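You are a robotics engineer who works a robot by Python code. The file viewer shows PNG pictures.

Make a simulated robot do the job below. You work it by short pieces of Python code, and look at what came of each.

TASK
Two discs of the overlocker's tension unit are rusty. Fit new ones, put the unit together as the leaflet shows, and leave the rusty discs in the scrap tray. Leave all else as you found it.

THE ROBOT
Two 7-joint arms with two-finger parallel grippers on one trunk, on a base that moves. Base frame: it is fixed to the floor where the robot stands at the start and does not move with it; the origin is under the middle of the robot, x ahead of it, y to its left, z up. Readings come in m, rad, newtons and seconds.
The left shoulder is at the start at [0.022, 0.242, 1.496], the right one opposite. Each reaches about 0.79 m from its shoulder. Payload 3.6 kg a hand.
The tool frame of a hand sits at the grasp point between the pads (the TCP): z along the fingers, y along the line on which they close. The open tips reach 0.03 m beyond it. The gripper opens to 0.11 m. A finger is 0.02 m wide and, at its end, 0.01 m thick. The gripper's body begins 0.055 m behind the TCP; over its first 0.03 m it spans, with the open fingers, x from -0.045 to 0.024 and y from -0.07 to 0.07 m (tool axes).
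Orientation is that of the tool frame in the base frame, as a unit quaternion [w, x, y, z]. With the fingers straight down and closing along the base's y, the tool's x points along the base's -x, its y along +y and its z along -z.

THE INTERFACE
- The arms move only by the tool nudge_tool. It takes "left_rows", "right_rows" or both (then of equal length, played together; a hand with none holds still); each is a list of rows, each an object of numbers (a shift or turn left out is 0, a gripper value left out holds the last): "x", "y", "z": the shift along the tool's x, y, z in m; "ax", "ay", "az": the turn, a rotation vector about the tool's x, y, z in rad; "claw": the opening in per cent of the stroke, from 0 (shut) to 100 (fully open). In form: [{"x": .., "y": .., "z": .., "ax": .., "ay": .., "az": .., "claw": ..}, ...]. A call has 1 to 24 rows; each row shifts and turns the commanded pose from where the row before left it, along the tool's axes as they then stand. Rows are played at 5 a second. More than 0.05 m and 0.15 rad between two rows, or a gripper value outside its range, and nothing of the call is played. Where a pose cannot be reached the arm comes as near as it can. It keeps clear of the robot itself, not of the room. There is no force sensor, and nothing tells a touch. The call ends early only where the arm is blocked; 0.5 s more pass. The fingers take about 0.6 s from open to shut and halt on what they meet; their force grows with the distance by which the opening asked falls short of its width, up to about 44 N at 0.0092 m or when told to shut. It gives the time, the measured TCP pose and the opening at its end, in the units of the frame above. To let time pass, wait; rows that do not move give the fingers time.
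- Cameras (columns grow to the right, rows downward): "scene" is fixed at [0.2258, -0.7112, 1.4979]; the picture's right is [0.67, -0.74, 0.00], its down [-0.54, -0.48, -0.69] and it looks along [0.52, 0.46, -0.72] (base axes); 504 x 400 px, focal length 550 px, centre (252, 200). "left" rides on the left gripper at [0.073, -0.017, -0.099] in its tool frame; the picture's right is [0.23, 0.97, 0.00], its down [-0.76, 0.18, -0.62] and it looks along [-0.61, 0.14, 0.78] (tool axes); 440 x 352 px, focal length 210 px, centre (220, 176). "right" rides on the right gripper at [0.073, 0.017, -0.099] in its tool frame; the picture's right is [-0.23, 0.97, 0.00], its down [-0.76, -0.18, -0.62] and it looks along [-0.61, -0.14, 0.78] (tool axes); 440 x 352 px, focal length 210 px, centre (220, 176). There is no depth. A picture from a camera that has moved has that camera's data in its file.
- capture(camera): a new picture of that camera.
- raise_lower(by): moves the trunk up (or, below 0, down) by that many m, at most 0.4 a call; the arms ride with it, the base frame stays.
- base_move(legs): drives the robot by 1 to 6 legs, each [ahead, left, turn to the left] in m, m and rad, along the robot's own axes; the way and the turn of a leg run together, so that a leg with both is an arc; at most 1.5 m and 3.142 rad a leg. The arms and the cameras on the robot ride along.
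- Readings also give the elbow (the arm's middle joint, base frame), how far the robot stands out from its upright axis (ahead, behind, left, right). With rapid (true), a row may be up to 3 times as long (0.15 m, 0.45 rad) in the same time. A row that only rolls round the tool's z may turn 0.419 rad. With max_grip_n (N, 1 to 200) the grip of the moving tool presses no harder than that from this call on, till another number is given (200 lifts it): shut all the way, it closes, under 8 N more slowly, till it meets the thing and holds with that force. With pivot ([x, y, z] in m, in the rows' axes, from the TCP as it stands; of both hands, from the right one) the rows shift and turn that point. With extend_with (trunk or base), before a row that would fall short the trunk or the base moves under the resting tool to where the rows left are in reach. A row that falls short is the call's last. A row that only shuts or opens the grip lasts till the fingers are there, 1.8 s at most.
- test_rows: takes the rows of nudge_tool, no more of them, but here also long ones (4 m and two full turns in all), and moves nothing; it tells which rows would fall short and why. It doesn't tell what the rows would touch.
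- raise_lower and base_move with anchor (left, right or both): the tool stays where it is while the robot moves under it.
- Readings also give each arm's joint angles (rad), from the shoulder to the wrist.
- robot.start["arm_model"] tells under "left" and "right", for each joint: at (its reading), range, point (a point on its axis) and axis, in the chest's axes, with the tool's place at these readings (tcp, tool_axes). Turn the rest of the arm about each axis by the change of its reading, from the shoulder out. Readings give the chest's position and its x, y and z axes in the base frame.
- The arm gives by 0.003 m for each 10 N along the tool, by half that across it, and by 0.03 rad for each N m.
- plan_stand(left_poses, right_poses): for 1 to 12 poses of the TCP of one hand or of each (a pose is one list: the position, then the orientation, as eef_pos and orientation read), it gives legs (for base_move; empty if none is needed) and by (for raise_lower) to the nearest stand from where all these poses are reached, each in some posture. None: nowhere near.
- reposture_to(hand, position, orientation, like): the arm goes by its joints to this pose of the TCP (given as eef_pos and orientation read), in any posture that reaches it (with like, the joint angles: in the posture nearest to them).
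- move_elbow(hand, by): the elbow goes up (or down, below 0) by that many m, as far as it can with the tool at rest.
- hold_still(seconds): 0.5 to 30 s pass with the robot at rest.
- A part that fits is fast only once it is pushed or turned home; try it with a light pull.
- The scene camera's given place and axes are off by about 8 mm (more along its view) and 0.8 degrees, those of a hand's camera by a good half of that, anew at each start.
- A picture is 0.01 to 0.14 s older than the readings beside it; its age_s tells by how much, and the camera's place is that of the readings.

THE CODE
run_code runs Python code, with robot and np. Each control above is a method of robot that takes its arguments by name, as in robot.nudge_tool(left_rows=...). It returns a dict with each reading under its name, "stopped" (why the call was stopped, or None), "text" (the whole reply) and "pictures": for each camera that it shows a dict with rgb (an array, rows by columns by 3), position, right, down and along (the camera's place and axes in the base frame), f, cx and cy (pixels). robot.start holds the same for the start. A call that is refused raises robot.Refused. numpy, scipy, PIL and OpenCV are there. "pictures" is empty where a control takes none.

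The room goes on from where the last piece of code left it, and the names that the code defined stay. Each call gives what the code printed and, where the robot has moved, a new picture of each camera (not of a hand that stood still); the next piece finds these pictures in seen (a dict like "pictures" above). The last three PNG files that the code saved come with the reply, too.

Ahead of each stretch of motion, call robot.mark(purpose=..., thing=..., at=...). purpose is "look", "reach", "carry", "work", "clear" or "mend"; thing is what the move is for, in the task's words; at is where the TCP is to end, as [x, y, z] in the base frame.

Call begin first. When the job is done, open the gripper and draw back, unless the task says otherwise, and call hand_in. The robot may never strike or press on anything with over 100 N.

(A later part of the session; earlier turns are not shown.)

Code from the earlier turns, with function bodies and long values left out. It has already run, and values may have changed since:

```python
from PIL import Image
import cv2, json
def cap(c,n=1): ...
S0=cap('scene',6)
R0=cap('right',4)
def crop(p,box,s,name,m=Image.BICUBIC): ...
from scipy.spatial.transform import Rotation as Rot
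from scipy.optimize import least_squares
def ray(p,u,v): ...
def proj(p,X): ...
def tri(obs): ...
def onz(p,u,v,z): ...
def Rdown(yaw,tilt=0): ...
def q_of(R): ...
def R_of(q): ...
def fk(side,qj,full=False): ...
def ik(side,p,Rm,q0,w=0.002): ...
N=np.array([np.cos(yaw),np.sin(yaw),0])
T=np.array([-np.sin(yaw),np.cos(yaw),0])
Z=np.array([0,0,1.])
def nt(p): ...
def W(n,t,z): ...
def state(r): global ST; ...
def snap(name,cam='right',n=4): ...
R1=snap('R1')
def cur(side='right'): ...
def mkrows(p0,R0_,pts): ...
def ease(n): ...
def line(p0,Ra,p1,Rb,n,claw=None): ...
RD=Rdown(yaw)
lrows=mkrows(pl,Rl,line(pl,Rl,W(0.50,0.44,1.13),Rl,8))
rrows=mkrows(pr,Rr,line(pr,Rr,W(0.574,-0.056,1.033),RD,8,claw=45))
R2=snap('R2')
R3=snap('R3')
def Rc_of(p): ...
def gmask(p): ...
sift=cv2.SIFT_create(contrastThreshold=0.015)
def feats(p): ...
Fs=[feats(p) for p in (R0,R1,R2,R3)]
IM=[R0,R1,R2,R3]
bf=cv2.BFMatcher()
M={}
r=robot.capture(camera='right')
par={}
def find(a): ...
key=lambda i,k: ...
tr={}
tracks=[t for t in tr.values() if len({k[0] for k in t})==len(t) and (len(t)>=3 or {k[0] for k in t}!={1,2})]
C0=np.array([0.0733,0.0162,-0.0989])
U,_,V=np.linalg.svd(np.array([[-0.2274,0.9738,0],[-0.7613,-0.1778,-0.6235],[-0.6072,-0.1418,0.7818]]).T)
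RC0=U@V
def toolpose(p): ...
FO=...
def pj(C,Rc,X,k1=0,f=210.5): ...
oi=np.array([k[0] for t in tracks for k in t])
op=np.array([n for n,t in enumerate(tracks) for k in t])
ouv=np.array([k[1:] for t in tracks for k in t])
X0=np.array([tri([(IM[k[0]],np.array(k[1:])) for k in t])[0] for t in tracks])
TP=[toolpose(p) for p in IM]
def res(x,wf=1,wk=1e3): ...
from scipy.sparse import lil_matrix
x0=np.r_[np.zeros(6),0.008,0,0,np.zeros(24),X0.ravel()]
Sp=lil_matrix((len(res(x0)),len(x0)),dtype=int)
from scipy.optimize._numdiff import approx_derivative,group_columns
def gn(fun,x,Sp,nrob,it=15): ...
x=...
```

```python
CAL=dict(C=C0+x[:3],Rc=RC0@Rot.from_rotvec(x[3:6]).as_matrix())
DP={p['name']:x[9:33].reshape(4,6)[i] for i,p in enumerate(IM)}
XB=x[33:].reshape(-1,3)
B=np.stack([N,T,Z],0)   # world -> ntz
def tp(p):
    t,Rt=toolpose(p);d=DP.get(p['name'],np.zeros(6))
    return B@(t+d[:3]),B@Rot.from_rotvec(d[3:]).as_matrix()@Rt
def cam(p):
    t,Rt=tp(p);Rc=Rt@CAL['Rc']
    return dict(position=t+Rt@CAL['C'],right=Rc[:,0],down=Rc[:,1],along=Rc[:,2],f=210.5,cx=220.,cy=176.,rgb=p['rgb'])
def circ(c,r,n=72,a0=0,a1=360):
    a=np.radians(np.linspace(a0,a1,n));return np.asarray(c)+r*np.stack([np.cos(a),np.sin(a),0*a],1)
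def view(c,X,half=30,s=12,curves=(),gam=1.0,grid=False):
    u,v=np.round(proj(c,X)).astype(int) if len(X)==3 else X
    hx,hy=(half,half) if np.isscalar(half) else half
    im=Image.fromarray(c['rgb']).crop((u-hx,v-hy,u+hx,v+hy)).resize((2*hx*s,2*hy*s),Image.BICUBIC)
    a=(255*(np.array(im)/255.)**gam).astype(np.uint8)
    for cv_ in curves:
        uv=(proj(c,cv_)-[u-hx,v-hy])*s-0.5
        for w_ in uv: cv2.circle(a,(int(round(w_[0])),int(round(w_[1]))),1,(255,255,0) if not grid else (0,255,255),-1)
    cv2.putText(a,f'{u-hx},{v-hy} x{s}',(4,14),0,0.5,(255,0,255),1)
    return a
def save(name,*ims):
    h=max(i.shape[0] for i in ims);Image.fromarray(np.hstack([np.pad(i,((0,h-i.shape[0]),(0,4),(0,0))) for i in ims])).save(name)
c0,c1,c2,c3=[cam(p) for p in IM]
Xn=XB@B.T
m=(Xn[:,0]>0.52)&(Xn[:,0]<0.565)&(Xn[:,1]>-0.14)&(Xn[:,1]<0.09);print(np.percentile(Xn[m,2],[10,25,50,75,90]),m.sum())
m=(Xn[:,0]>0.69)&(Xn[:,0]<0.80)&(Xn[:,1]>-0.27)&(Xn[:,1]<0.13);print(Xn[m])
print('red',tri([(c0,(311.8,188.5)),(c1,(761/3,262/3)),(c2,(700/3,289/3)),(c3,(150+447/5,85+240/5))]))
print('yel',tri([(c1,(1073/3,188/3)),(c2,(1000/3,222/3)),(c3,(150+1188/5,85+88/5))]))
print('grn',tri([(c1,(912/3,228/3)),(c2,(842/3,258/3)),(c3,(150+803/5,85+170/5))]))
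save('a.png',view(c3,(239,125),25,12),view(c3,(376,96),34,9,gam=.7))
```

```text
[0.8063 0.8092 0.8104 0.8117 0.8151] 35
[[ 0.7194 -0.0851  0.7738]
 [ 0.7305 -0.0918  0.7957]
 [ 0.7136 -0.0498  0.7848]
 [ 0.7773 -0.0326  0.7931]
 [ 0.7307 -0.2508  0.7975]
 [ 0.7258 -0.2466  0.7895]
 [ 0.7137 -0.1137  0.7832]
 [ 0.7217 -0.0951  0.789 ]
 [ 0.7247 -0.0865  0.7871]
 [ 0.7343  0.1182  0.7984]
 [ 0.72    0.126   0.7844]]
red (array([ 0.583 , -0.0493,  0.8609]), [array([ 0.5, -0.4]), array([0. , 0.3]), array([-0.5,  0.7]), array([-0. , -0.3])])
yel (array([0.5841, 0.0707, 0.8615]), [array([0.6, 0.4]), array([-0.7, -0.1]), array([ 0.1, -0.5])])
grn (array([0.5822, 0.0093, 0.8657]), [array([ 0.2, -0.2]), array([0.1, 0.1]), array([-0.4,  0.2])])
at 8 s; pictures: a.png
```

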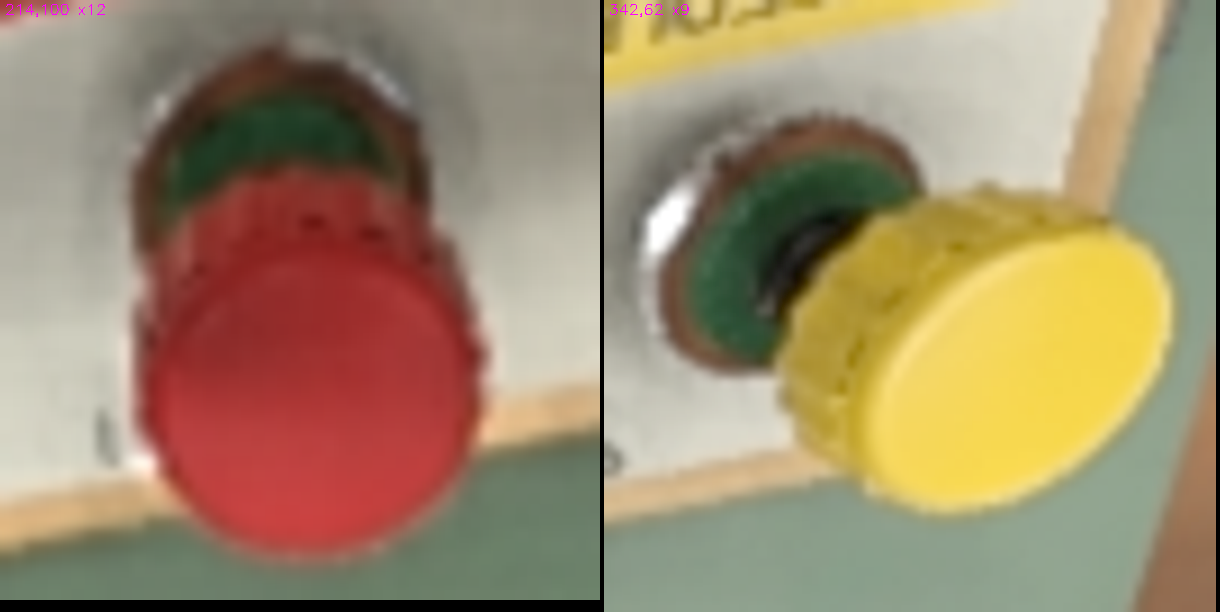

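```python
from scipy.ndimage import map_coordinates,gaussian_filter1d
def samp(c,uv):
    im=c['rgb'].astype(float)
    return np.stack([map_coordinates(im[...,k],[uv[...,1]-.5,uv[...,0]-.5],order=3,mode='nearest') for k in range(3)],-1)
def edges(c,pts,pts2,rng=2.0,colw=None):
    uv=proj(c,pts);tg=proj(c,pts2)-uv;nn=np.stack([tg[:,1],-tg[:,0]],1);nn/=np.linalg.norm(nn,axis=1)[:,None]
    s=np.arange(-rng,rng+.01,0.1);pr=samp(c,uv[:,None]+nn[:,None]*s[None,:,None])
    g=np.gradient(gaussian_filter1d(pr,3,axis=1),axis=1)
    g=np.linalg.norm(g,axis=2) if colw is None else g@np.array(colw,float)
    k=g.argmax(1);ok=(k>1)&(k<len(s)-2)
    return uv+nn*s[k][:,None],nn,ok,g.max(1)
def fitc(items,p0,free=(1,1,1,1),rng=2.0,it=4,verbose=False):
    # items: (cam,a0,a1[,colw]); p=(n,t,z,r)
    p=np.array(p0,float);fr=np.array(free,bool)
    for k in range(it):
        E=[]
        for itx in items:
            c,a0,a1=itx[:3];n=max(6,int(abs(a1-a0)/6))
            e,nn,ok,g=edges(c,circ(p[:3],p[3],n,a0,a1),circ(p[:3],p[3],n,a0+.5,a1+.5),rng if k<2 else min(rng,1.2),itx[3] if len(itx)>3 else None)
            E.append((c,a0,a1,n,e,nn,ok))
        def f(y):
            pp=p.copy();pp[fr]=y/1000
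            return np.concatenate([(((proj(c,circ(pp[:3],pp[3],n,a0,a1))-e)*nn).sum(1))[ok] for c,a0,a1,n,e,nn,ok in E])
        s=least_squares(f,p[fr]*1000,loss='cauchy',f_scale=0.3);p[fr]=s.x/1000
    if verbose: print('fit',(p*1000).round(2),'med',np.median(np.abs(s.fun)).round(2),len(s.fun))
    return p
KN={}
for nme,t_ in (('red',-0.0493),('yel',0.0707),('grn',0.0105)):
    it=[(c,-75,75) for c in (c1,c2,c3)]
    if nme=='red': it+=[(c0,-75,75)]
    if nme=='yel': it=[(c,-20,110) for c in (c1,c2,c3)]
    KN[nme]=fitc(it,[0.583,t_,0.861,0.0115],verbose=True)
k=KN['red'];ky=KN['yel']
save('a.png',*[view(c,k[:3],20,10,[circ(k[:3],k[3])]) for c in (c0,c2,c3)])
save('b.png',*[view(c,ky[:3],22,10,[circ(ky[:3],ky[3])]) for c in (c1,c2,c3)])
# scene camera pnp
obs={'pl_nr':[(80+540/8,155+1130/8),[(c0,(250+75/12,145+45/12)),(c1,(526/3,182/3)),(c2,(475/3,208/3)),(c3,(408/3,270/3))]],
'pl_nl':[(80+55/8,155+315/8),[(c1,(1122/3,24/3)),(c2,(1047/3,61/3)),(c3,(1222/3,68/3))]],
'pl_fr':[(80+895/8,155+962/8),[(c0,(250+12/12,145+432/12)),(c1,(576/3,338/3)),(c2,(529/3,358/3))]],
'matc':[(60+428/4,120+1108/4),[(c1,(240/3,148/3)),(c2,(200/3,177/3)),(c3,(40/3,221/3))]],
'brd_nr':[(60+915/4,120+795/4),[(c0,(160+115/4,100+410/4)),(c2,(402/3,507/3)),(c3,(343/3,614/3))]],
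'brd_nl':[(60+413/4,120+155/4),[(c1,(1110/3,361/3)),(c2,(1058/3,378/3)),(c3,(1170/3,470/3))]],
'd1':[(256,247.5),[(c0,(244.4,215.6)),(c1,(633/3,500/3))]],
'd2':[(194.8,173.5),[(c2,(925/3,454/3)),(c3,(130+1210/6,120+399/6))]]}
PP=[];UU=[]
for k_,(uv,o) in obs.items():
    X,rs=tri(o);print(k_,X,rs);PP.append(X);UU.append(uv)
for n_,uv in (('red',(144,220.1)),('grn',(128.4,196.6)),('yel',(113.5,174.4))): PP.append(KN[n_][:3]);UU.append(uv)
def scam(y,p=S0):
    Rc=B@Rc_of(S0)@Rot.from_rotvec(y[3:]).as_matrix()
    return dict(position=B@S0['position']+y[:3],right=Rc[:,0],down=Rc[:,1],along=Rc[:,2],f=549.5,cx=252.,cy=200.,rgb=p['rgb'])
s=least_squares(lambda y:np.r_[(proj(scam(y),np.array(PP))-UU).ravel()/0.5,y[:3]/0.008,y[3:]/0.012],np.zeros(6),loss='soft_l1');YS=s.x;print(YS,s.fun[:-6].reshape(-1,2)*.5)
```

```text
fit [585.18 -48.88 858.78  12.61] med 0.1 100
fit [586.35  72.03 860.82  11.96] med 0.12 63
fit [585.36  11.4  859.07  13.09] med 0.1 75
pl_nr [ 0.5385 -0.1437  0.809 ] [array([ 0.3, -0.4]), array([-0.1, -0.2]), array([0.1, 0.5]), array([-0.1,  0.4])]
pl_nl [0.5423 0.1089 0.8063] [array([-0.1,  0.3]), array([-0. , -0.1]), array([ 0.2, -0.2])]
pl_fr [ 0.6126 -0.1447  0.8095] [array([-0.1,  0.1]), array([-0.3, -0.2]), array([0.4, 0. ])]
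matc [ 0.4966 -0.278   0.7805] [array([0.1, 0.2]), array([-0.1, -0.3]), array([0. , 0.1])]
brd_nr [ 0.7015 -0.2754  0.7843] [array([ 0.1, -0. ]), array([-0.1,  0.1]), array([ 0.1, -0.2])]
brd_nl [0.707  0.1459 0.7835] [array([ 0.1, -0.2]), array([-0. ,  0.1]), array([-0.2,  0. ])]
d1 [ 0.7287 -0.1448  0.7968] [array([-0.1,  0.1]), array([ 0.1, -0.1])]
d2 [0.7346 0.0668 0.7942] [array([-0.,  0.]), array([ 0., -0.])]
[ 0.0024  0.0145 -0.0096  0.0067  0.0121 -0.0011] [[ 0.2139  0.2282]
 [-0.2919  0.0418]
 [ 0.3991 -0.6379]
 [-1.249  -3.2894]
 [ 0.2787 -0.0397]
 [ 0.0069 -0.0525]
 [-0.2189  0.4656]
 [ 0.622  -0.6074]
 [ 0.2961  0.7319]
 [-0.3222  0.5933]
 [-0.1885  0.0092]]
at 8 s; pictures: a.png, b.png
```

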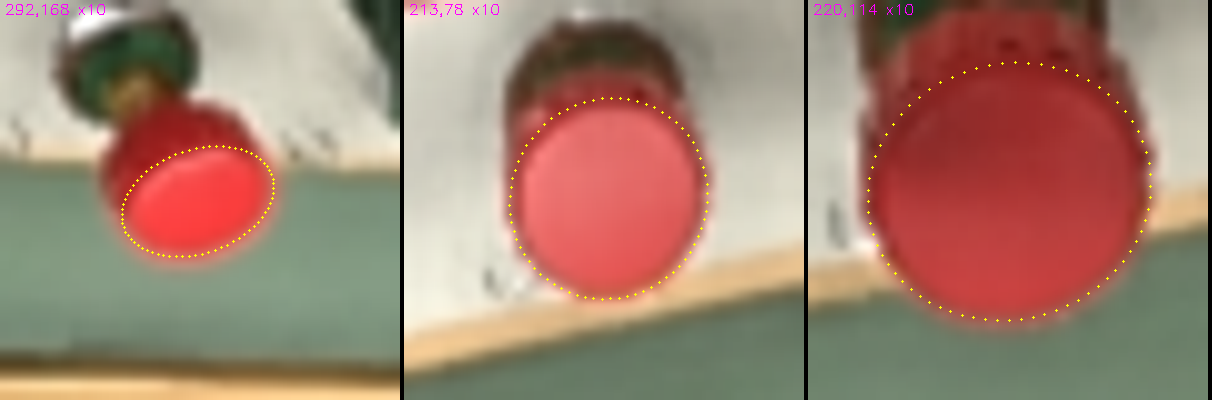

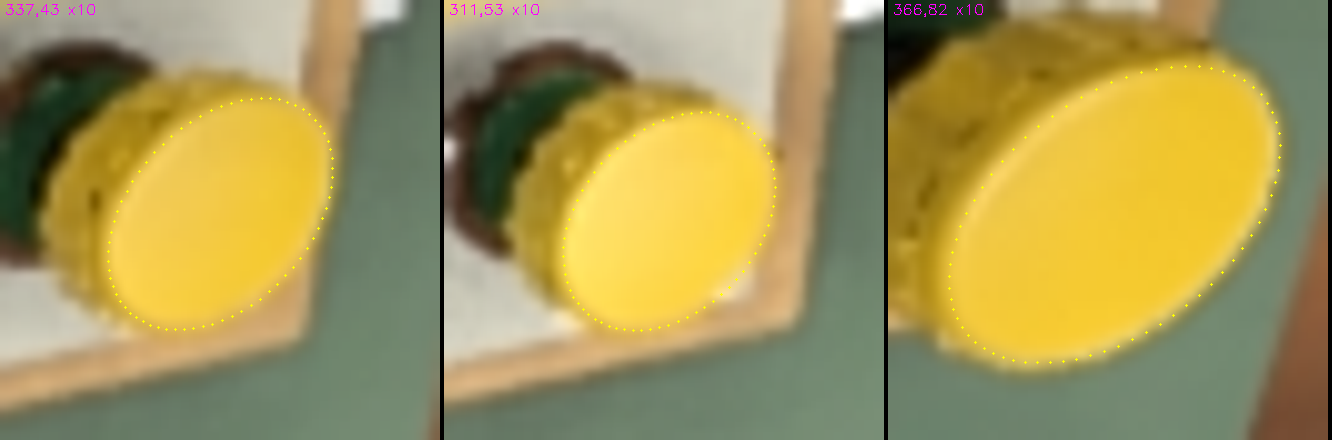

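```python
cs=scam(YS)
kr=np.array([0.5852,-0.0489]);kyv=np.array([0.586,0.0712])
def stack(k,sp): return [circ([k[0],k[1],z],r,50) for z,r in sp]
sp=[(0.860,0.0125),(0.846,0.013),(0.824,0.0095),(0.820,0.012),(0.809,0.008)]
save('a.png',view(cs,[*kr,0.837],(16,24),20,gam=.6),view(cs,[*kr,0.837],(16,24),20,stack(kr,sp),gam=.6))
save('b.png',view(c3,[*kyv,0.84],(36,26),10,gam=.6),view(c3,[*kyv,0.84],(36,26),10,stack(kyv,sp),gam=.6))
save('c.png',view(c0,[*kr,0.84],(16,18),20,gam=.6),view(c0,[*kr,0.84],(16,18),20,stack(kr,sp),gam=.6))
```

```text
at 8 s; pictures: a.png, b.png, c.png
```

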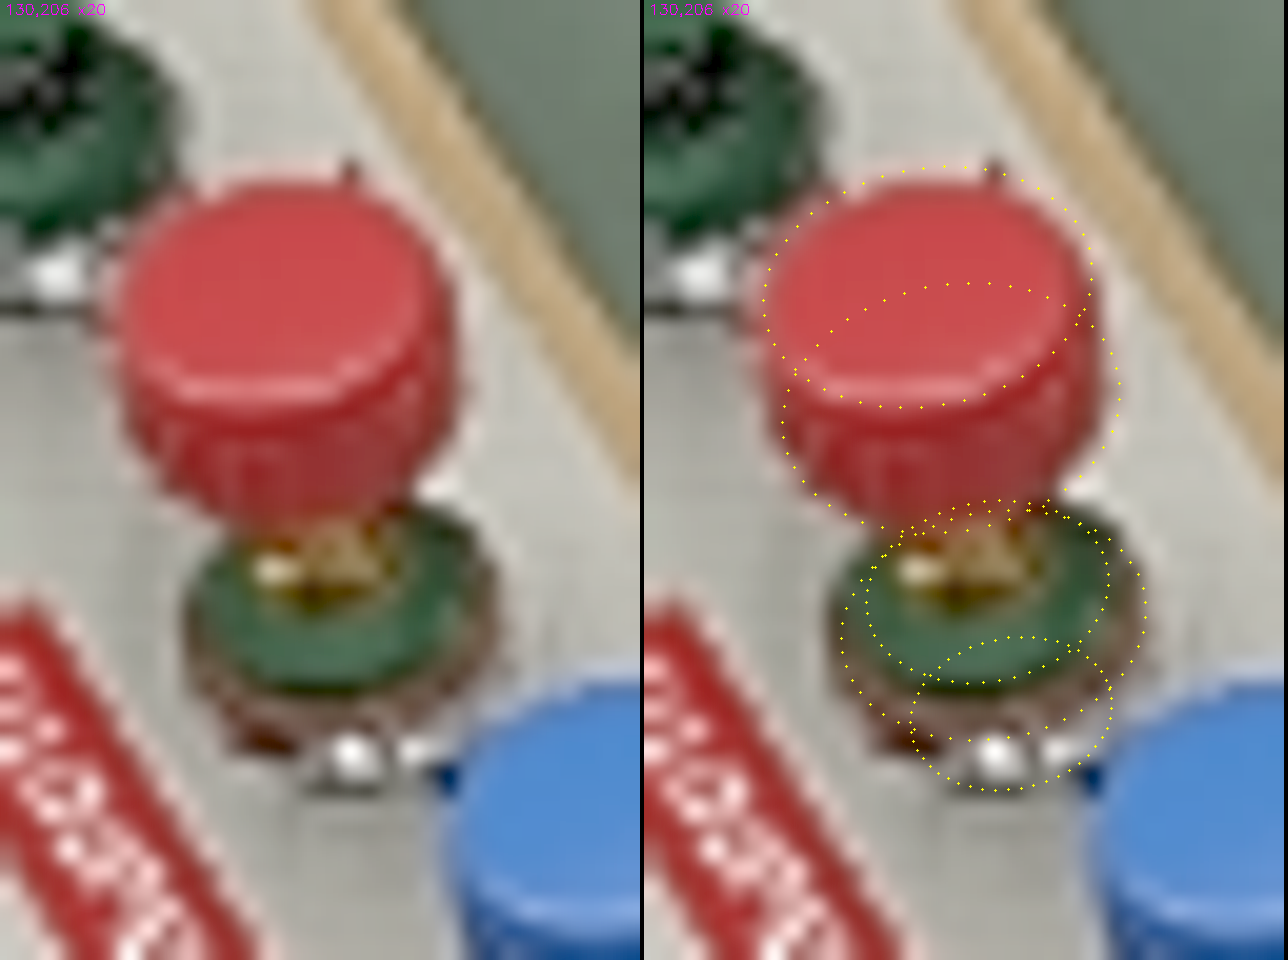

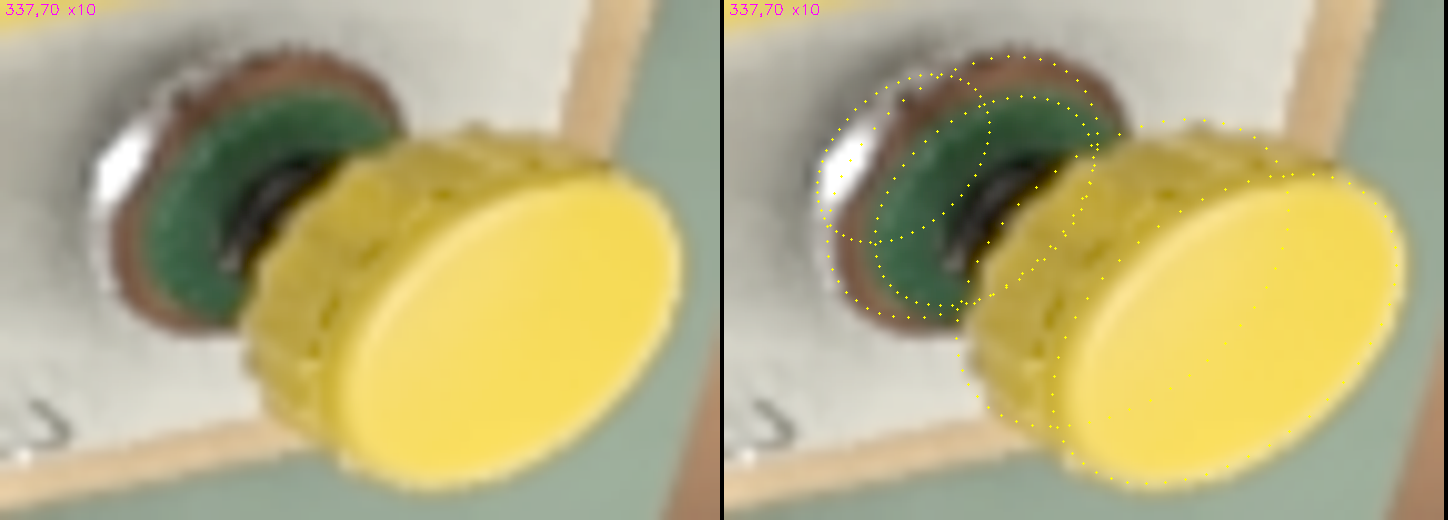

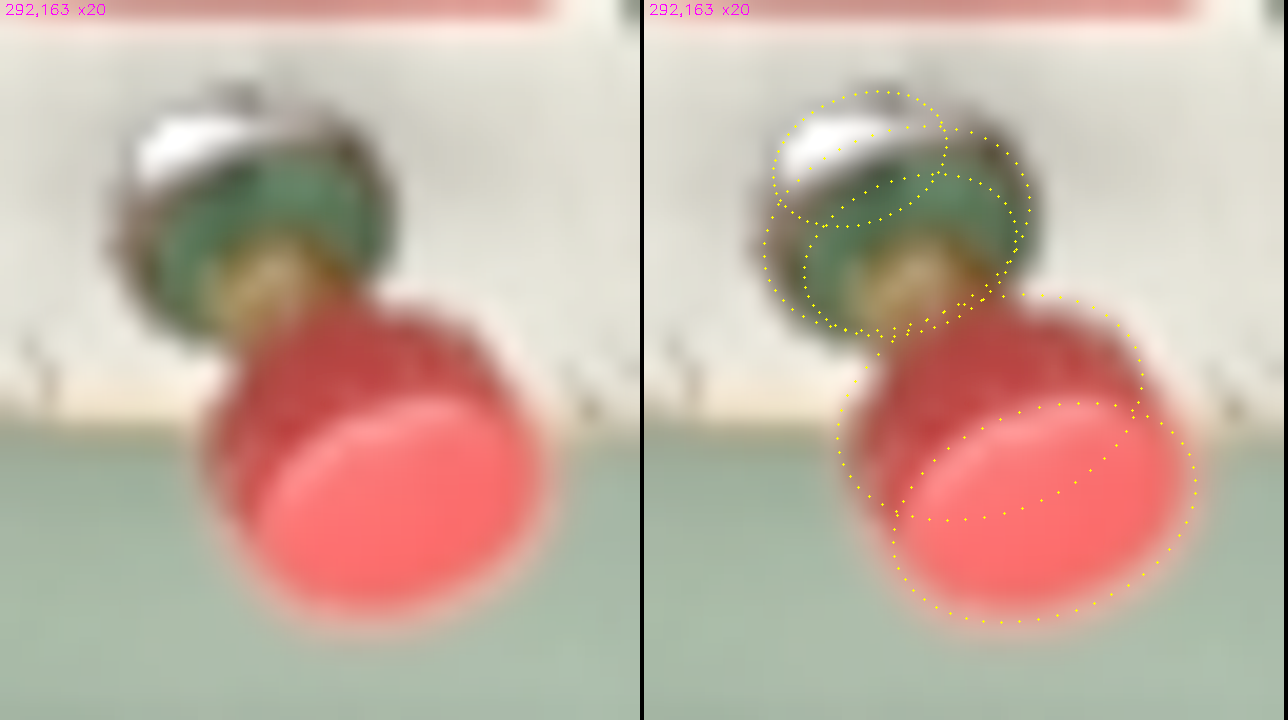

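```python
def here():
    p,R=cur();return B@p
def Wv(v): return B.T@np.asarray(v,float)
def nud(rows,**kw):
    r=robot.nudge_tool(right_rows=rows,**kw);state(r)
    extra=[l for l in r['text'].split('\n') if not l.startswith(('left','right_','trunk','robot x','stands','chest','right joints'))]
    p,R=cur();print('at',(here()*1000).round(1),'rot',((R*RD.inv()).as_rotvec()@B.T*1000).round(0),'w',r['right_gripper_width'],'stop',r['stopped'],extra,'q',r['right_joint angles'],'chest z',r['chest position'][2]);return r
def cl(w): return w/0.11*100
robot.mark(purpose='reach',thing='red knob of the tension unit',at=W(0.5852,-0.0489,0.897).tolist())
p,R=cur()
nud(mkrows(p,R,line(p,R,W(0.5852,-0.0489,0.897),RD,4,claw=cl(0.038))))
R4=snap('R4')
r=robot.raise_lower(by=-0.105,anchor='right');state(r);print(r['text'],here())
R5=snap('R5');S5=snap('S5','scene')
c4,c5=cam(R4),cam(R5);print(tp(R4)[0],tp(R5)[0])
sp=[(0.8595,0.0125),(0.847,0.0125),(0.822,0.013)]
save('a.png',view(c4,[*kr,0.85],(55,45),6,stack(kr,sp),gam=.7),view(c5,[*kr,0.85],(55,45),6,stack(kr,sp),gam=.7))
```

```text
at [585.5 -49.7 898.3] rot [-1.  4.  0.] w 0.0378 stop None ['t: 8.9'] q [0.112, -0.101, 0.211, 1.613, 2.325, 2.068, 2.227] chest z 1.3956
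t: 11.0
left_eef_pos: [0.5972, 0.2925, 0.925]
left_orientation: [-0.001, 0.133, 0.991, 0.0]
left_gripper_width: 0.1102
left_joint angles: [0.824, 0.983, -1.365, 2.325, 1.497, -1.836, 1.892]
left_elbow: [0.5757, 0.5829, 1.1503]
right_eef_pos: [0.5511, -0.2031, 0.8986]
right_orientation: [0.0, 0.133, 0.991, 0.0]
right_gripper_width: 0.0378
right_joint angles: [0.15, 0.18, -0.024, 1.974, 2.117, 2.789, 2.018]
right_elbow: [0.2884, -0.1555, 0.9851]
trunk travel left (down, up): [-0.404, 0.359]
robot x, y, heading: [0.2715, 0.1614, -0.269]
stands out: [0.425, 0.325, 0.552, 0.352]
chest position: [0.2944, 0.1523, 1.2892]
chest axes: [[0.9622, -0.2629, -0.0711], [0.2636, 0.9646, 0.0], [0.0686, -0.0187, 0.9975]] [ 0.5852 -0.0505  0.8986]
[ 0.5846 -0.0493  0.898 ] [ 0.5849 -0.0485  0.8992]
at 11 s; pictures: scene, right, left, a.png
```

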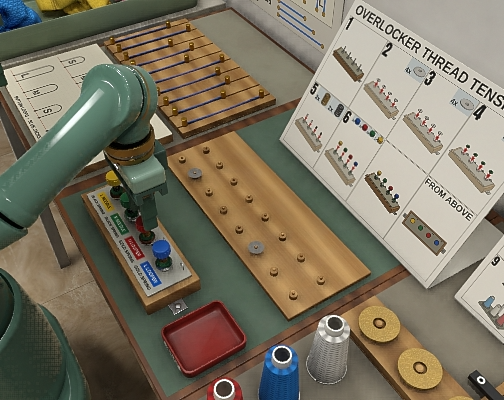

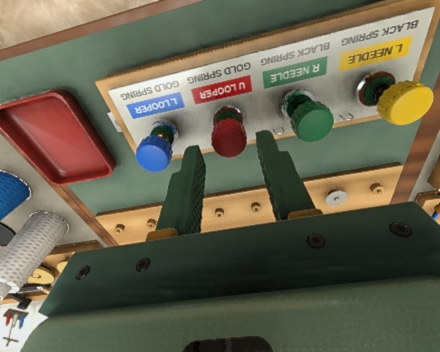

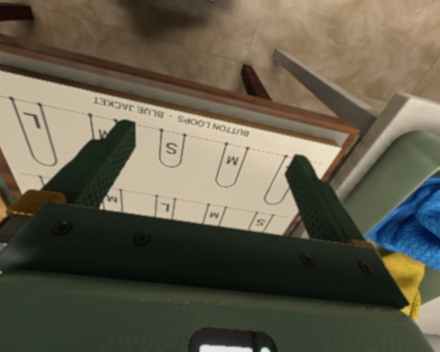

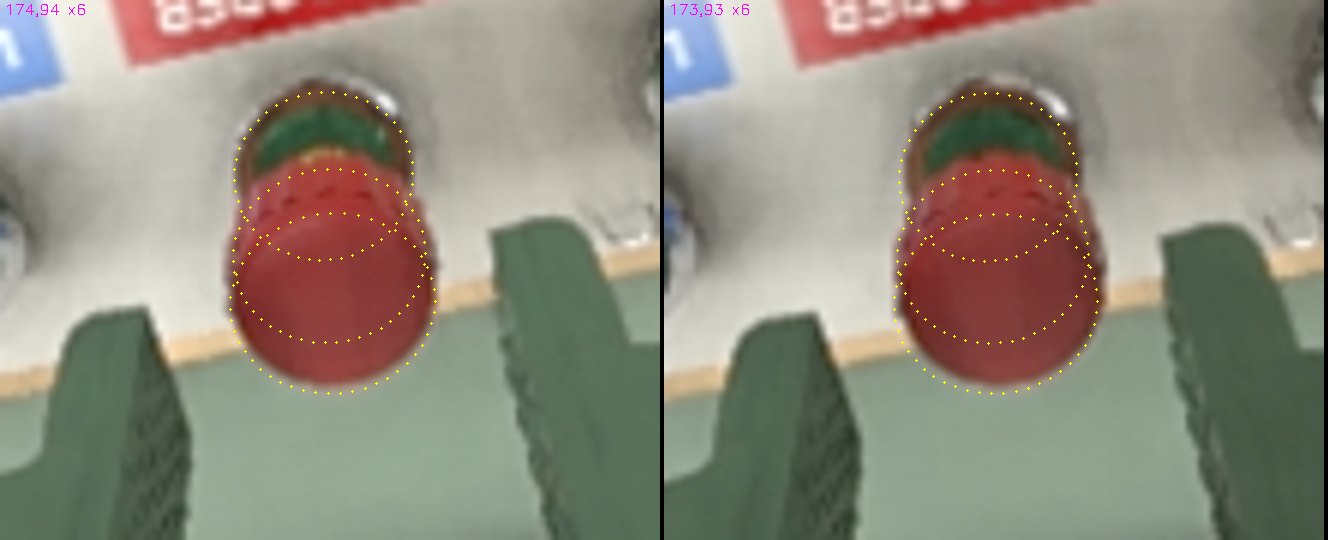

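```python
def rect(c,n0,n1,t0,t1,z,s=4000):
    nn=n0+(np.arange(int(round((n1-n0)*s)))+.5)/s;tt=t0+(np.arange(int(round((t1-t0)*s)))+.5)/s
    G=np.stack(np.broadcast_arrays(nn[:,None],tt[None,:],z),-1);uv=(proj(c,G)-.5).astype(np.float32)
    return cv2.remap(c['rgb'],uv[...,0],uv[...,1],cv2.INTER_CUBIC),uv
PB=(0.528,0.574,-0.158,0.122);ZP=0.8085
ims=[rect(c,*PB,ZP)[0] for c in (c0,c1,c2,c3,c4,c5,cs)]
Image.fromarray(np.vstack(ims)).save('a.png')
save('b.png',view(c4,(232,155),(65,40),10,gam=.7))
save('c.png',view(c3,(232,155),(65,40),10,gam=.7))
```

```text
at 11 s; pictures: a.png, b.png, c.png
```

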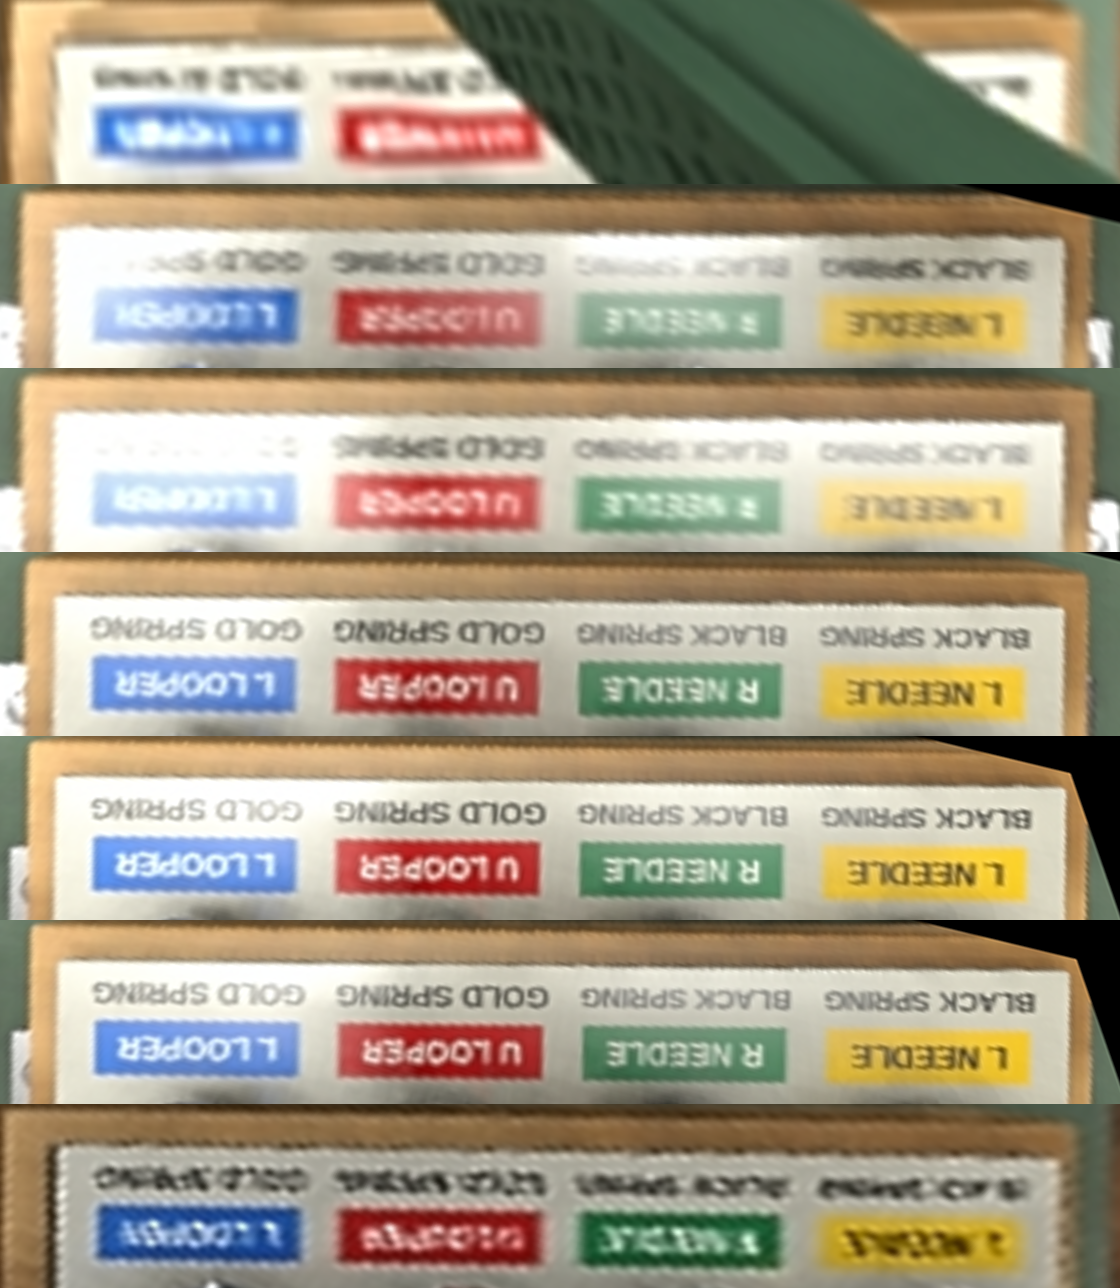

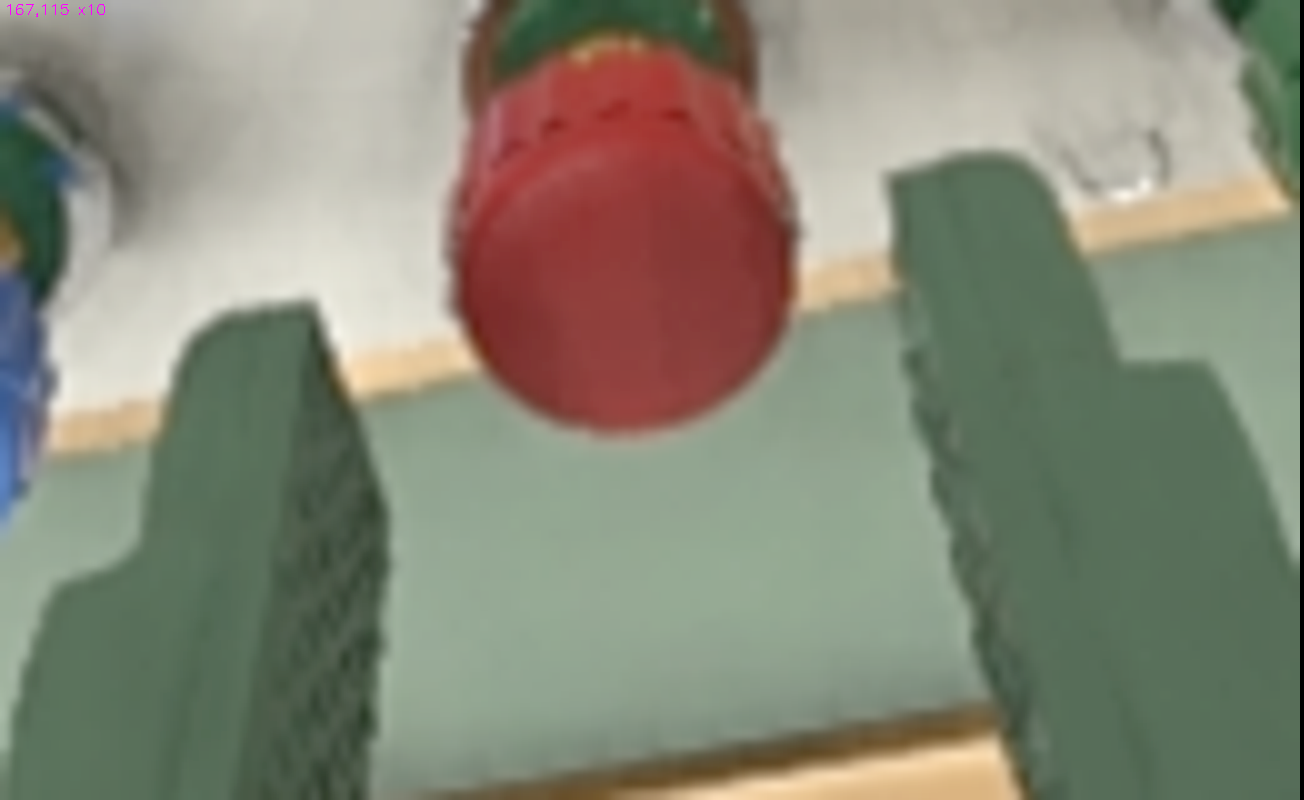

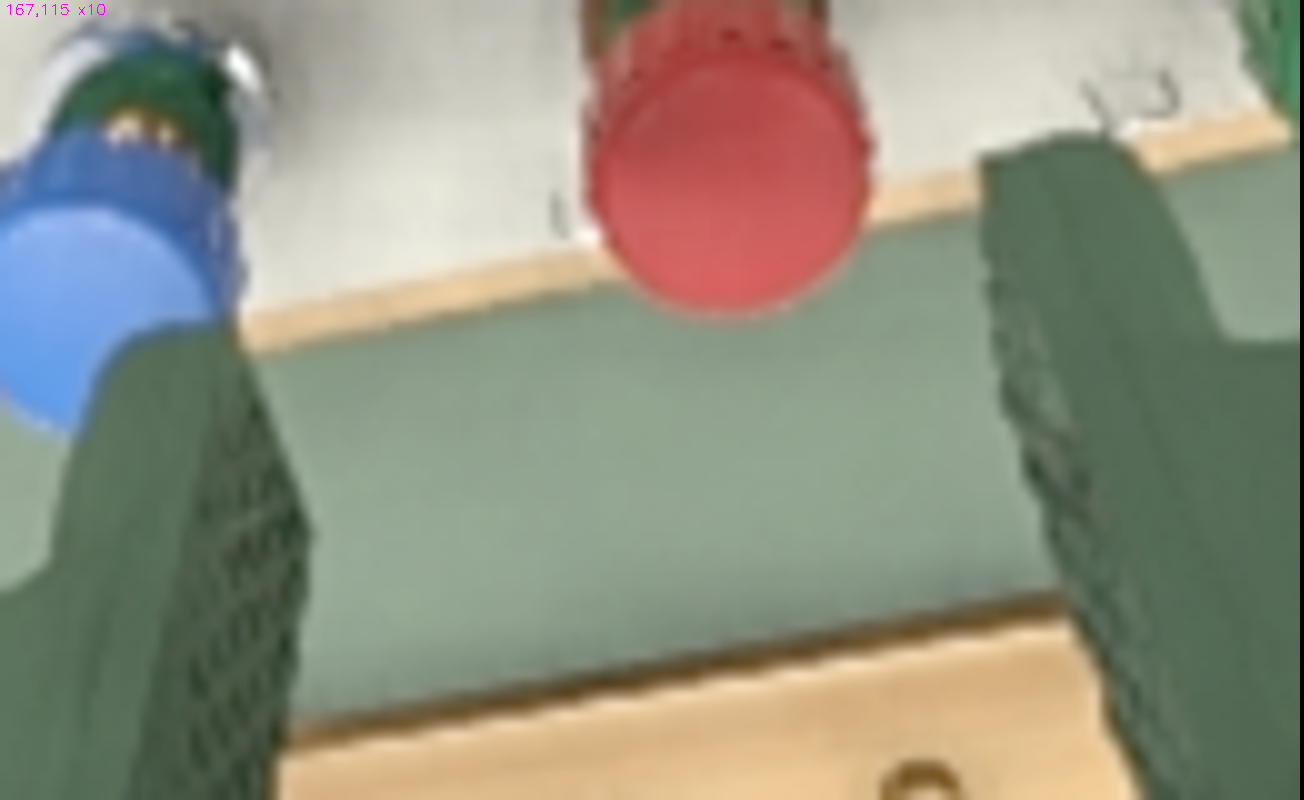

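```python
def gridim(c,n0,n1,t0,t1,z,s):
    a=rect(c,n0,n1,t0,t1,z,s)[0].copy()
    for n_ in np.arange(np.ceil(n0*50)/50,n1,0.02):
        y=int((n_-n0)*s);cv2.line(a,(0,y),(8,y),(255,0,255),1);cv2.putText(a,f'{n_*1000:.0f}',(10,y+4),0,.35,(255,0,255),1)
    for t_ in np.arange(np.ceil(t0*50)/50,t1,0.02):
        y=int((t_-t0)*s);cv2.line(a,(y,0),(y,8),(255,0,255),1);cv2.putText(a,f'{t_*1000:.0f}',(y-10,20),0,.35,(255,0,255),1)
    return a
save('a.png',gridim(c1,0.52,0.64,-0.17,0.13,ZP,4000))
save('b.png',gridim(c1,0.46,0.92,-0.32,0.24,0.7805,2000))
save('c.png',gridim(cs,0.68,0.88,-0.30,0.17,0.7965,3000))
```

```text
at 11 s; pictures: a.png, b.png, c.png
```

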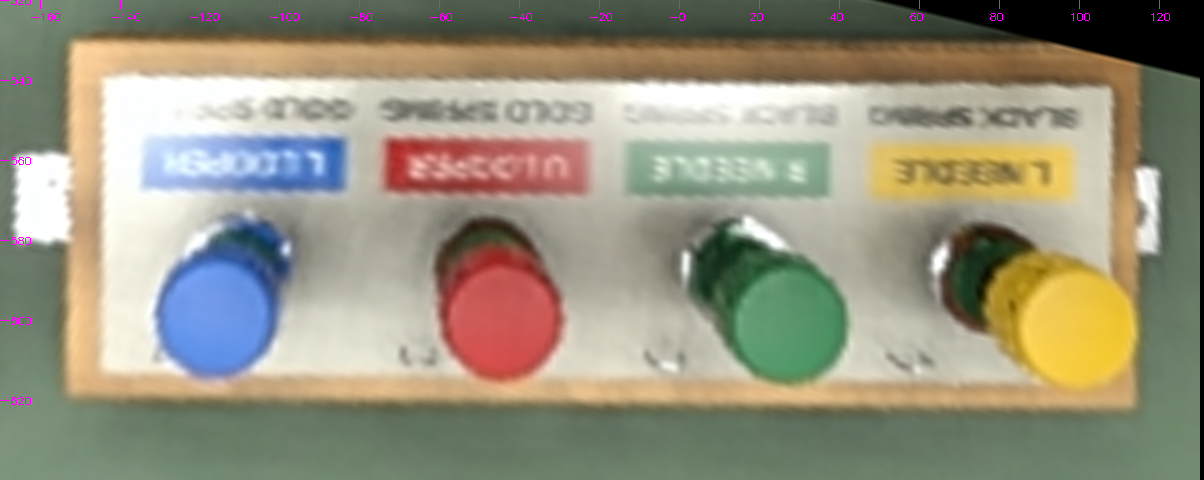

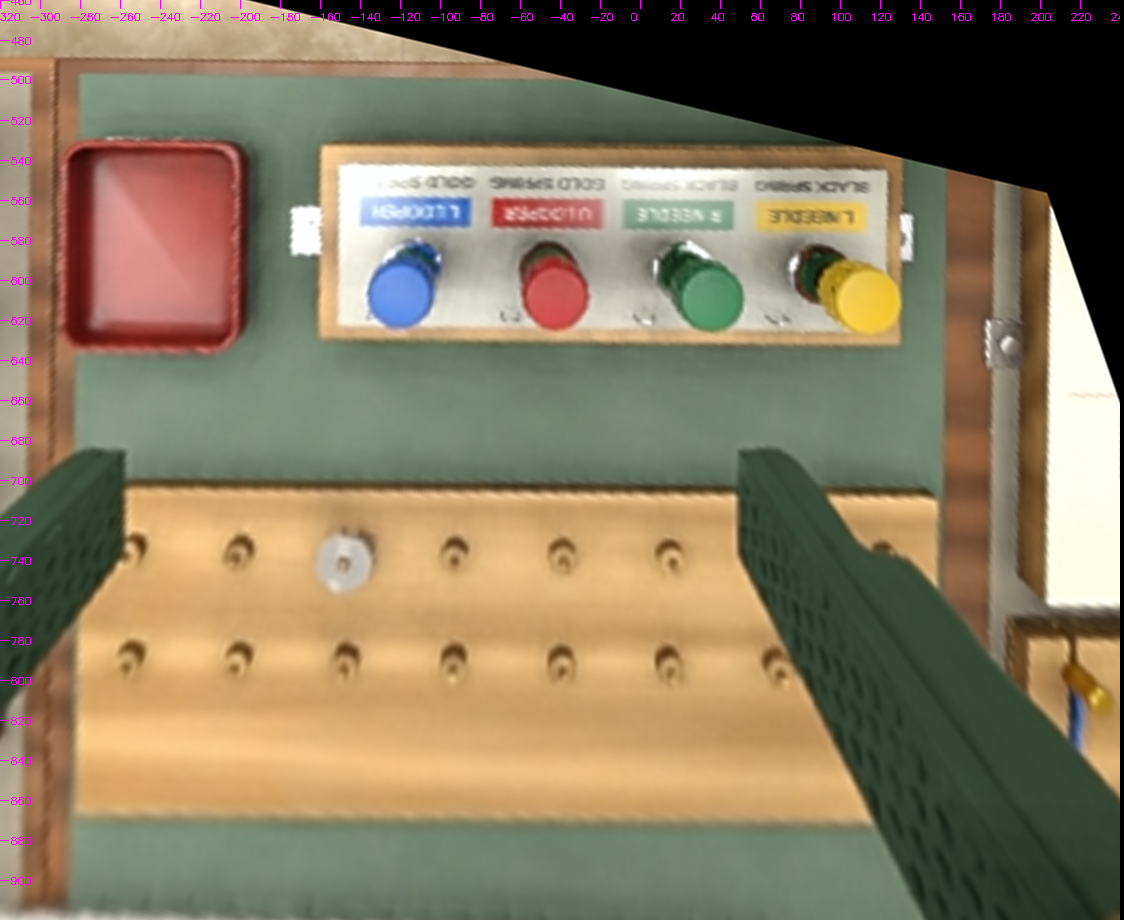

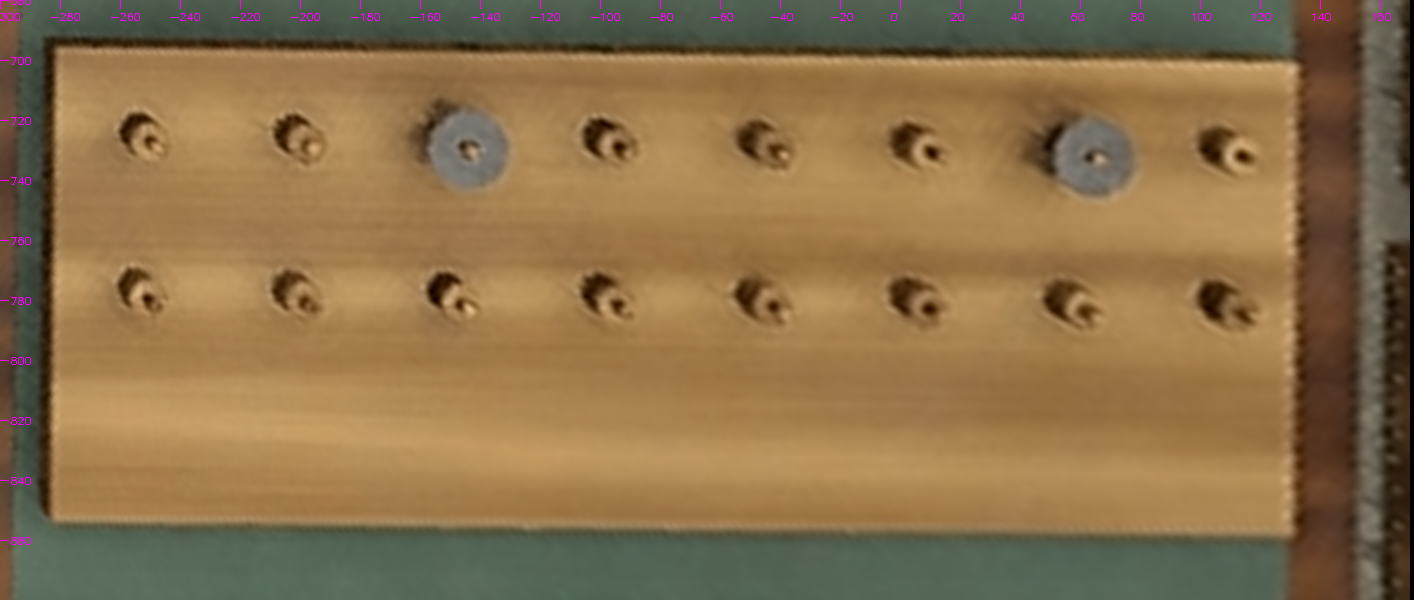

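```python
PRM=dict(th=0.012,zp=0.8085,zm=0.7805,zb=0.784,zk=0.807,pa0=0.540,pa1=0.6143,pb0=-0.1442,pb1=0.1083,la0=0.5548,la1=0.5685,lb=-0.0485,ls=0.0606,lw=0.0255,ka1=0.6207,
 ma0=0.4995,mb0=-0.2812,mb1=0.1535,ba0=0.7052,ba1=0.868,bb0=-0.2745,bb1=0.147,thb=0.012,thm=0.012)
def G(a,b,z,th):
    a,b=np.broadcast_arrays(a,b);c_,s_=np.cos(th),np.sin(th)
    return np.stack([0.58+(a-0.58)*c_+b*s_,b*c_-(a-0.58)*s_,z+0*a],-1)
def lines(P):
    L=[]
    def h(a,b0,b1,z,th,n,tag): L.append((G(a,np.linspace(b0,b1,n),z,th),G(0.58,1.,0,th)-G(0.58,0.,0,th),tag))
    def v(b,a0,a1,z,th,n,tag): L.append((G(np.linspace(a0,a1,n),b,z,th),G(1.58,0.,0,th)-G(0.58,0.,0,th),tag))
    th=P['th']
    h(P['pa1'],-0.14,0.104,P['zp'],th,40,'pback');v(P['pb0'],0.544,0.61,P['zp'],th,14,'pr');v(P['pb1'],0.544,0.61,P['zp'],th,14,'pl');h(P['pa0'],-0.14,0.104,P['zp'],th,30,'pfront')
    for k in (-1,0,1,2):
        b=P['lb']+k*P['ls'];bb=-0.0485+k*0.0606
        for a in ('la0','la1'): h(P[a],bb-0.022,bb+0.022,P['zp'],th,12,f'l{k}')
        for s_ in(-1,1): v(b+s_*P['lw'],0.5575,0.566,P['zp'],th,6,f'l{k}')
    h(P['ka1'],-0.148,0.11,P['zk'],th,40,'kback')
    h(P['ma0'],-0.275,0.148,P['zm'],P['thm'],50,'mfront');v(P['mb0'],0.65,0.9,P['zm'],P['thm'],25,'mr');v(P['mb1'],0.505,0.69,P['zm'],P['thm'],25,'ml')
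    h(P['ba0'],-0.27,0.142,P['zb'],P['thb'],50,'bfront');h(P['ba1'],-0.27,0.142,P['zb'],P['thb'],50,'bback');v(P['bb1'],0.71,0.86,P['zb'],P['thb'],20,'bl')
    return np.vstack([l[0] for l in L]),np.vstack([np.tile(l[1],(len(l[0]),1)) for l in L]),np.concatenate([[l[2]]*len(l[0]) for l in L]),np.concatenate([[i]*len(l[0]) for i,l in enumerate(L)])
def gripmask(p):
    c=dict(position=CAL['C'],right=CAL['Rc'][:,0],down=CAL['Rc'][:,1],along=CAL['Rc'][:,2],f=210.5,cx=220.,cy=176.)
    m=np.full((352,440),255,np.uint8)
    cv2.fillPoly(m,[np.int32([[35,315],[70,248],[412,196],[440,210],[440,352],[0,352]])],0)
    for sy in(-1,1):
        h=p['w']/2;pts=[[x_,sy*(h+y_),z_] for x_ in(-.0115,.0115) for y_,z_ in((-.001,.031),(.011,.031),(.017,.012),(.028,-.05),(-.001,-.05))]
        cv2.fillConvexPoly(m,cv2.convexHull(np.int32(proj(c,np.array(pts)))),0)
    return cv2.erode(m,np.ones((5,5)))
def line_obs(p,c,rng=2.0):
    X,D,tag,lid=lines(PRM);uv=proj(c,X);H_,W_=c['rgb'].shape[:2]
    e,nn,ok,g=edges(c,X,X+D*1e-3,rng)
    ok&=(uv[:,0]>4)&(uv[:,0]<W_-4)&(uv[:,1]>4)&(uv[:,1]<H_-4)&(g>1.0)&((X-c['position'])@c['along']>0.02)
    if p['cam']=='right':
        m=gripmask(p);ok&=m[np.clip(uv[:,1].astype(int),0,351),np.clip(uv[:,0].astype(int),0,439)]>0
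    # mask knobs/stacks
    for k in(-1,0,1,2):
        ctr=G(0.584,PRM['lb']+k*PRM['ls'],0.,PRM['th'])
        hull=cv2.convexHull(np.float32(proj(c,np.vstack([circ([*ctr[:2],z],0.0155,16) for z in(0.815,0.862)]))))
        ok&=np.array([cv2.pointPolygonTest(hull,(float(a),float(b)),False)<0 for a,b in uv])
    return np.where(ok)[0],e[ok],nn[ok]
def base_tp(p):
    t,Rt=toolpose(p);return B@t,B@Rt
FO=[(0.0495,+1,-1,189.7,147.2),(0.0495,-1,-1,198.4,168.3),(0.0495,+1,+1,264.7,130.8),(0.11,1,-1,150,155.25),(0.11,-1,-1,160.25,175.5),(0.11,1,1,312,120.5),(0.11,-1,1,311.25,145.5),
    (0.0378,1,-1,198.5,144.9),(0.0378,-1,-1,206.1,166.5),(0.0378,1,1,255.4,132.5)]
CX=dict(d=x[:6].copy(),hx=0.0093,dw=0.0015)
DP={};  # now in ntz
def tp(p):
    t,Rt=base_tp(p);d=DP.get(p['name'],np.zeros(6))
    return t+d[:3],Rot.from_rotvec(d[3:]).as_matrix()@Rt
def BA(imgs,rounds=3,sp=0.0004,sr=0.0015,verbose=True):
    global YS
    keys=list(PRM);nk=len(keys);BT=[base_tp(p) for p in imgs]
    y=np.r_[CX['d'],CX['hx'],CX['dw'],YS,[PRM[k] for k in keys],np.concatenate([DP.get(p['name'],np.zeros(6)) for p in imgs])]
    def unpack(y):
        C=C0+y[:3];Rc=RC0@Rot.from_rotvec(y[3:6]).as_matrix();P=dict(zip(keys,y[14:14+nk]));dp=y[14+nk:].reshape(-1,6);cams=[]
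        for (t,Rt),d,p in zip(BT,dp,imgs):
            Rt=Rot.from_rotvec(d[3:]).as_matrix()@Rt;Q=Rt@Rc
            cams.append(dict(position=t+d[:3]+Rt@C,right=Q[:,0],down=Q[:,1],along=Q[:,2],f=210.5,cx=220.,cy=176.,rgb=p['rgb']))
        return C,Rc,P,dp,cams+[scam(y[8:14])]
    P0=np.array([PRM[k] for k in keys])
    for rd in range(rounds):
        C,Rc,P,dp,cams=unpack(y);PRM.update(P)
        O=[line_obs(p,c,2.5 if rd==0 else 1.3) for p,c in zip(imgs+[S0],cams)]
        nl=sum(len(o[0]) for o in O)
        def f(y):
            C,Rc,P,dp,cams=unpack(y);X=lines(P)[0]
            r_=[((proj(c,X[i])-e)*nn).sum(1)/0.35 for c,(i,e,nn) in zip(cams,O)]
            fo=[(pj(C,Rc,np.array([sx*y[6],sy*(w+y[7])/2,0.03]))-[u,v])/0.3 for w,sx,sy,u,v in FO]
            return np.r_[np.concatenate(r_),np.ravel(fo),y[:3]/0.004,y[3:6]/0.008,y[7]/0.001,y[8:11]/0.008,y[11:14]/0.012,(y[14:14+nk]-P0)/0.02,(dp[:,:3]/sp).ravel(),(dp[:,3:]/sr).ravel()]
        for it in range(4):
            r_=f(y);J=approx_derivative(f,y,abs_step=1e-6,method='2-point');w=np.ones(len(r_));w[:nl]=1/(1+(r_[:nl]/0.8)**2)
            A=J.T@(J*w[:,None]);y=y-np.linalg.solve(A,J.T@(w*r_))
    C,Rc,P,dp,cams=unpack(y);PRM.update(P);CAL.update(C=C,Rc=Rc);CX.update(d=y[:6],hx=y[6],dw=y[7]);YS=y[8:14]
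    for p,d in zip(imgs,dp): DP[p['name']]=d
    if verbose:
        sd=np.sqrt(np.diag(np.linalg.inv(A)));r_=f(y)
        print('cal',(y[:14]*1000).round(2),'\nsd',(sd[:14]*1000).round(2),'\nmed',np.median(np.abs(r_[:nl]))*.35,nl,'fing',(r_[nl:nl+2*len(FO)]*.3).round(2));print({k:round(v*1000,2) for k,v in P.items()})
        for p,d in zip(imgs,dp): print(p['name'],(d*1000).round(2))
BA([R0,R1,R2,R3,R4,R5])
c0,c1,c2,c3,c4,c5=[cam(p) for p in (R0,R1,R2,R3,R4,R5)];cs=scam(YS)
for nme,t_ in (('red',-0.0493),('grn',0.0105),('yel',0.0707)):
    it=[(c,-75,75) for c in (c1,c2,c3,c4,c5)]
    if nme=='yel': it=[(c,-20,110) for c in (c1,c2,c3,c4,c5)]
    it+=[(cs,0,130)]
    KN[nme]=fitc(it,[0.584,t_,0.860,0.0125],verbose=True)
```

```text
cal [ 2.65 -4.4   1.66 11.22 -5.22  4.55  9.36  1.61  6.08 11.54 -8.98  6.9   6.71  0.31] 
sd [0.33 0.19 0.5  1.09 1.22 1.21 0.09 0.3  1.27 1.14 1.37 1.06 1.5  1.3 ] 
med 0.09992763050073218 2338 fing [ 0.55 -0.51 -0.15 -0.25 -0.33  0.   -0.17  0.1   0.17  0.04  0.11  0.07  0.11  0.19 -0.15  0.05 -0.28  0.06  0.09  0.21]
{'th': np.float64(11.04), 'zp': np.float64(809.88), 'zm': np.float64(777.37), 'zb': np.float64(785.34), 'zk': np.float64(804.1), 'pa0': np.float64(539.9), 'pa1': np.float64(613.78), 'pb0': np.float64(-144.04), 'pb1': np.float64(106.92), 'la0': np.float64(554.65), 'la1': np.float64(568.03), 'lb': np.float64(-48.74), 'ls': np.float64(60.37), 'lw': np.float64(25.22), 'ka1': np.float64(621.87), 'ma0': np.float64(499.35), 'mb0': np.float64(-283.15), 'mb1': np.float64(154.92), 'ba0': np.float64(703.25), 'ba1': np.float64(863.98), 'bb0': np.float64(-274.5), 'bb1': np.float64(147.45), 'thb': np.float64(10.54), 'thm': np.float64(10.78)}
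right0 [-0.17  0.04 -0.02  1.4   0.24  0.37]
R1 [-0.25 -0.24  0.43 -0.19  0.26 -0.31]
R2 [ 0.05  0.5  -0.45 -0.09  0.22 -0.01]
R3 [-0.32  0.3   0.26 -0.55  1.08  0.97]
R4 [ 0.32  0.03  0.04 -0.56 -0.02 -0.03]
R5 [ 0.35 -0.66 -0.24 -0.52 -1.04 -0.27]
fit [584.47 -48.68 859.51  12.52] med 0.1 146
fit [584.81  11.48 859.62  12.9 ] med 0.11 146
fit [585.79  71.87 860.77  12.24] med 0.1 126
at 11 s; pictures: none, as the robot has not moved
```

```python
def pose_of(p):
    t,Rt=tp(p);return Wv(t),Rot.from_matrix(B.T@Rt)
p,R=pose_of(R5);print(tp(R5)[0],(R*RD.inv()).as_rotvec())
def testpath(pts):
    p,R=cur();print(robot.test_rows(right_rows=mkrows(p,R,[(Wv(v),RD,None) for v in pts]))['text'])
testpath([[0.5843,-0.0487,0.879],[0.5843,-0.0487,0.91],[0.728,-0.25,0.87],[0.728,-0.25,0.825],[0.728,-0.25,0.87],[0.5855,0.072,0.91],[0.5855,0.072,0.85],[0.5855,0.072,0.91],[0.732,0.12,0.87],[0.732,0.12,0.825],[0.732,0.12,0.87],[0.5843,-0.0487,0.90],[0.58,-0.24,0.9],[0.58,-0.24,0.82]])
```

```text
[ 0.5852 -0.0492  0.899 ] [0.0002 0.0002 0.0003]
every row is in reach
at 11 s; pictures: scene
```

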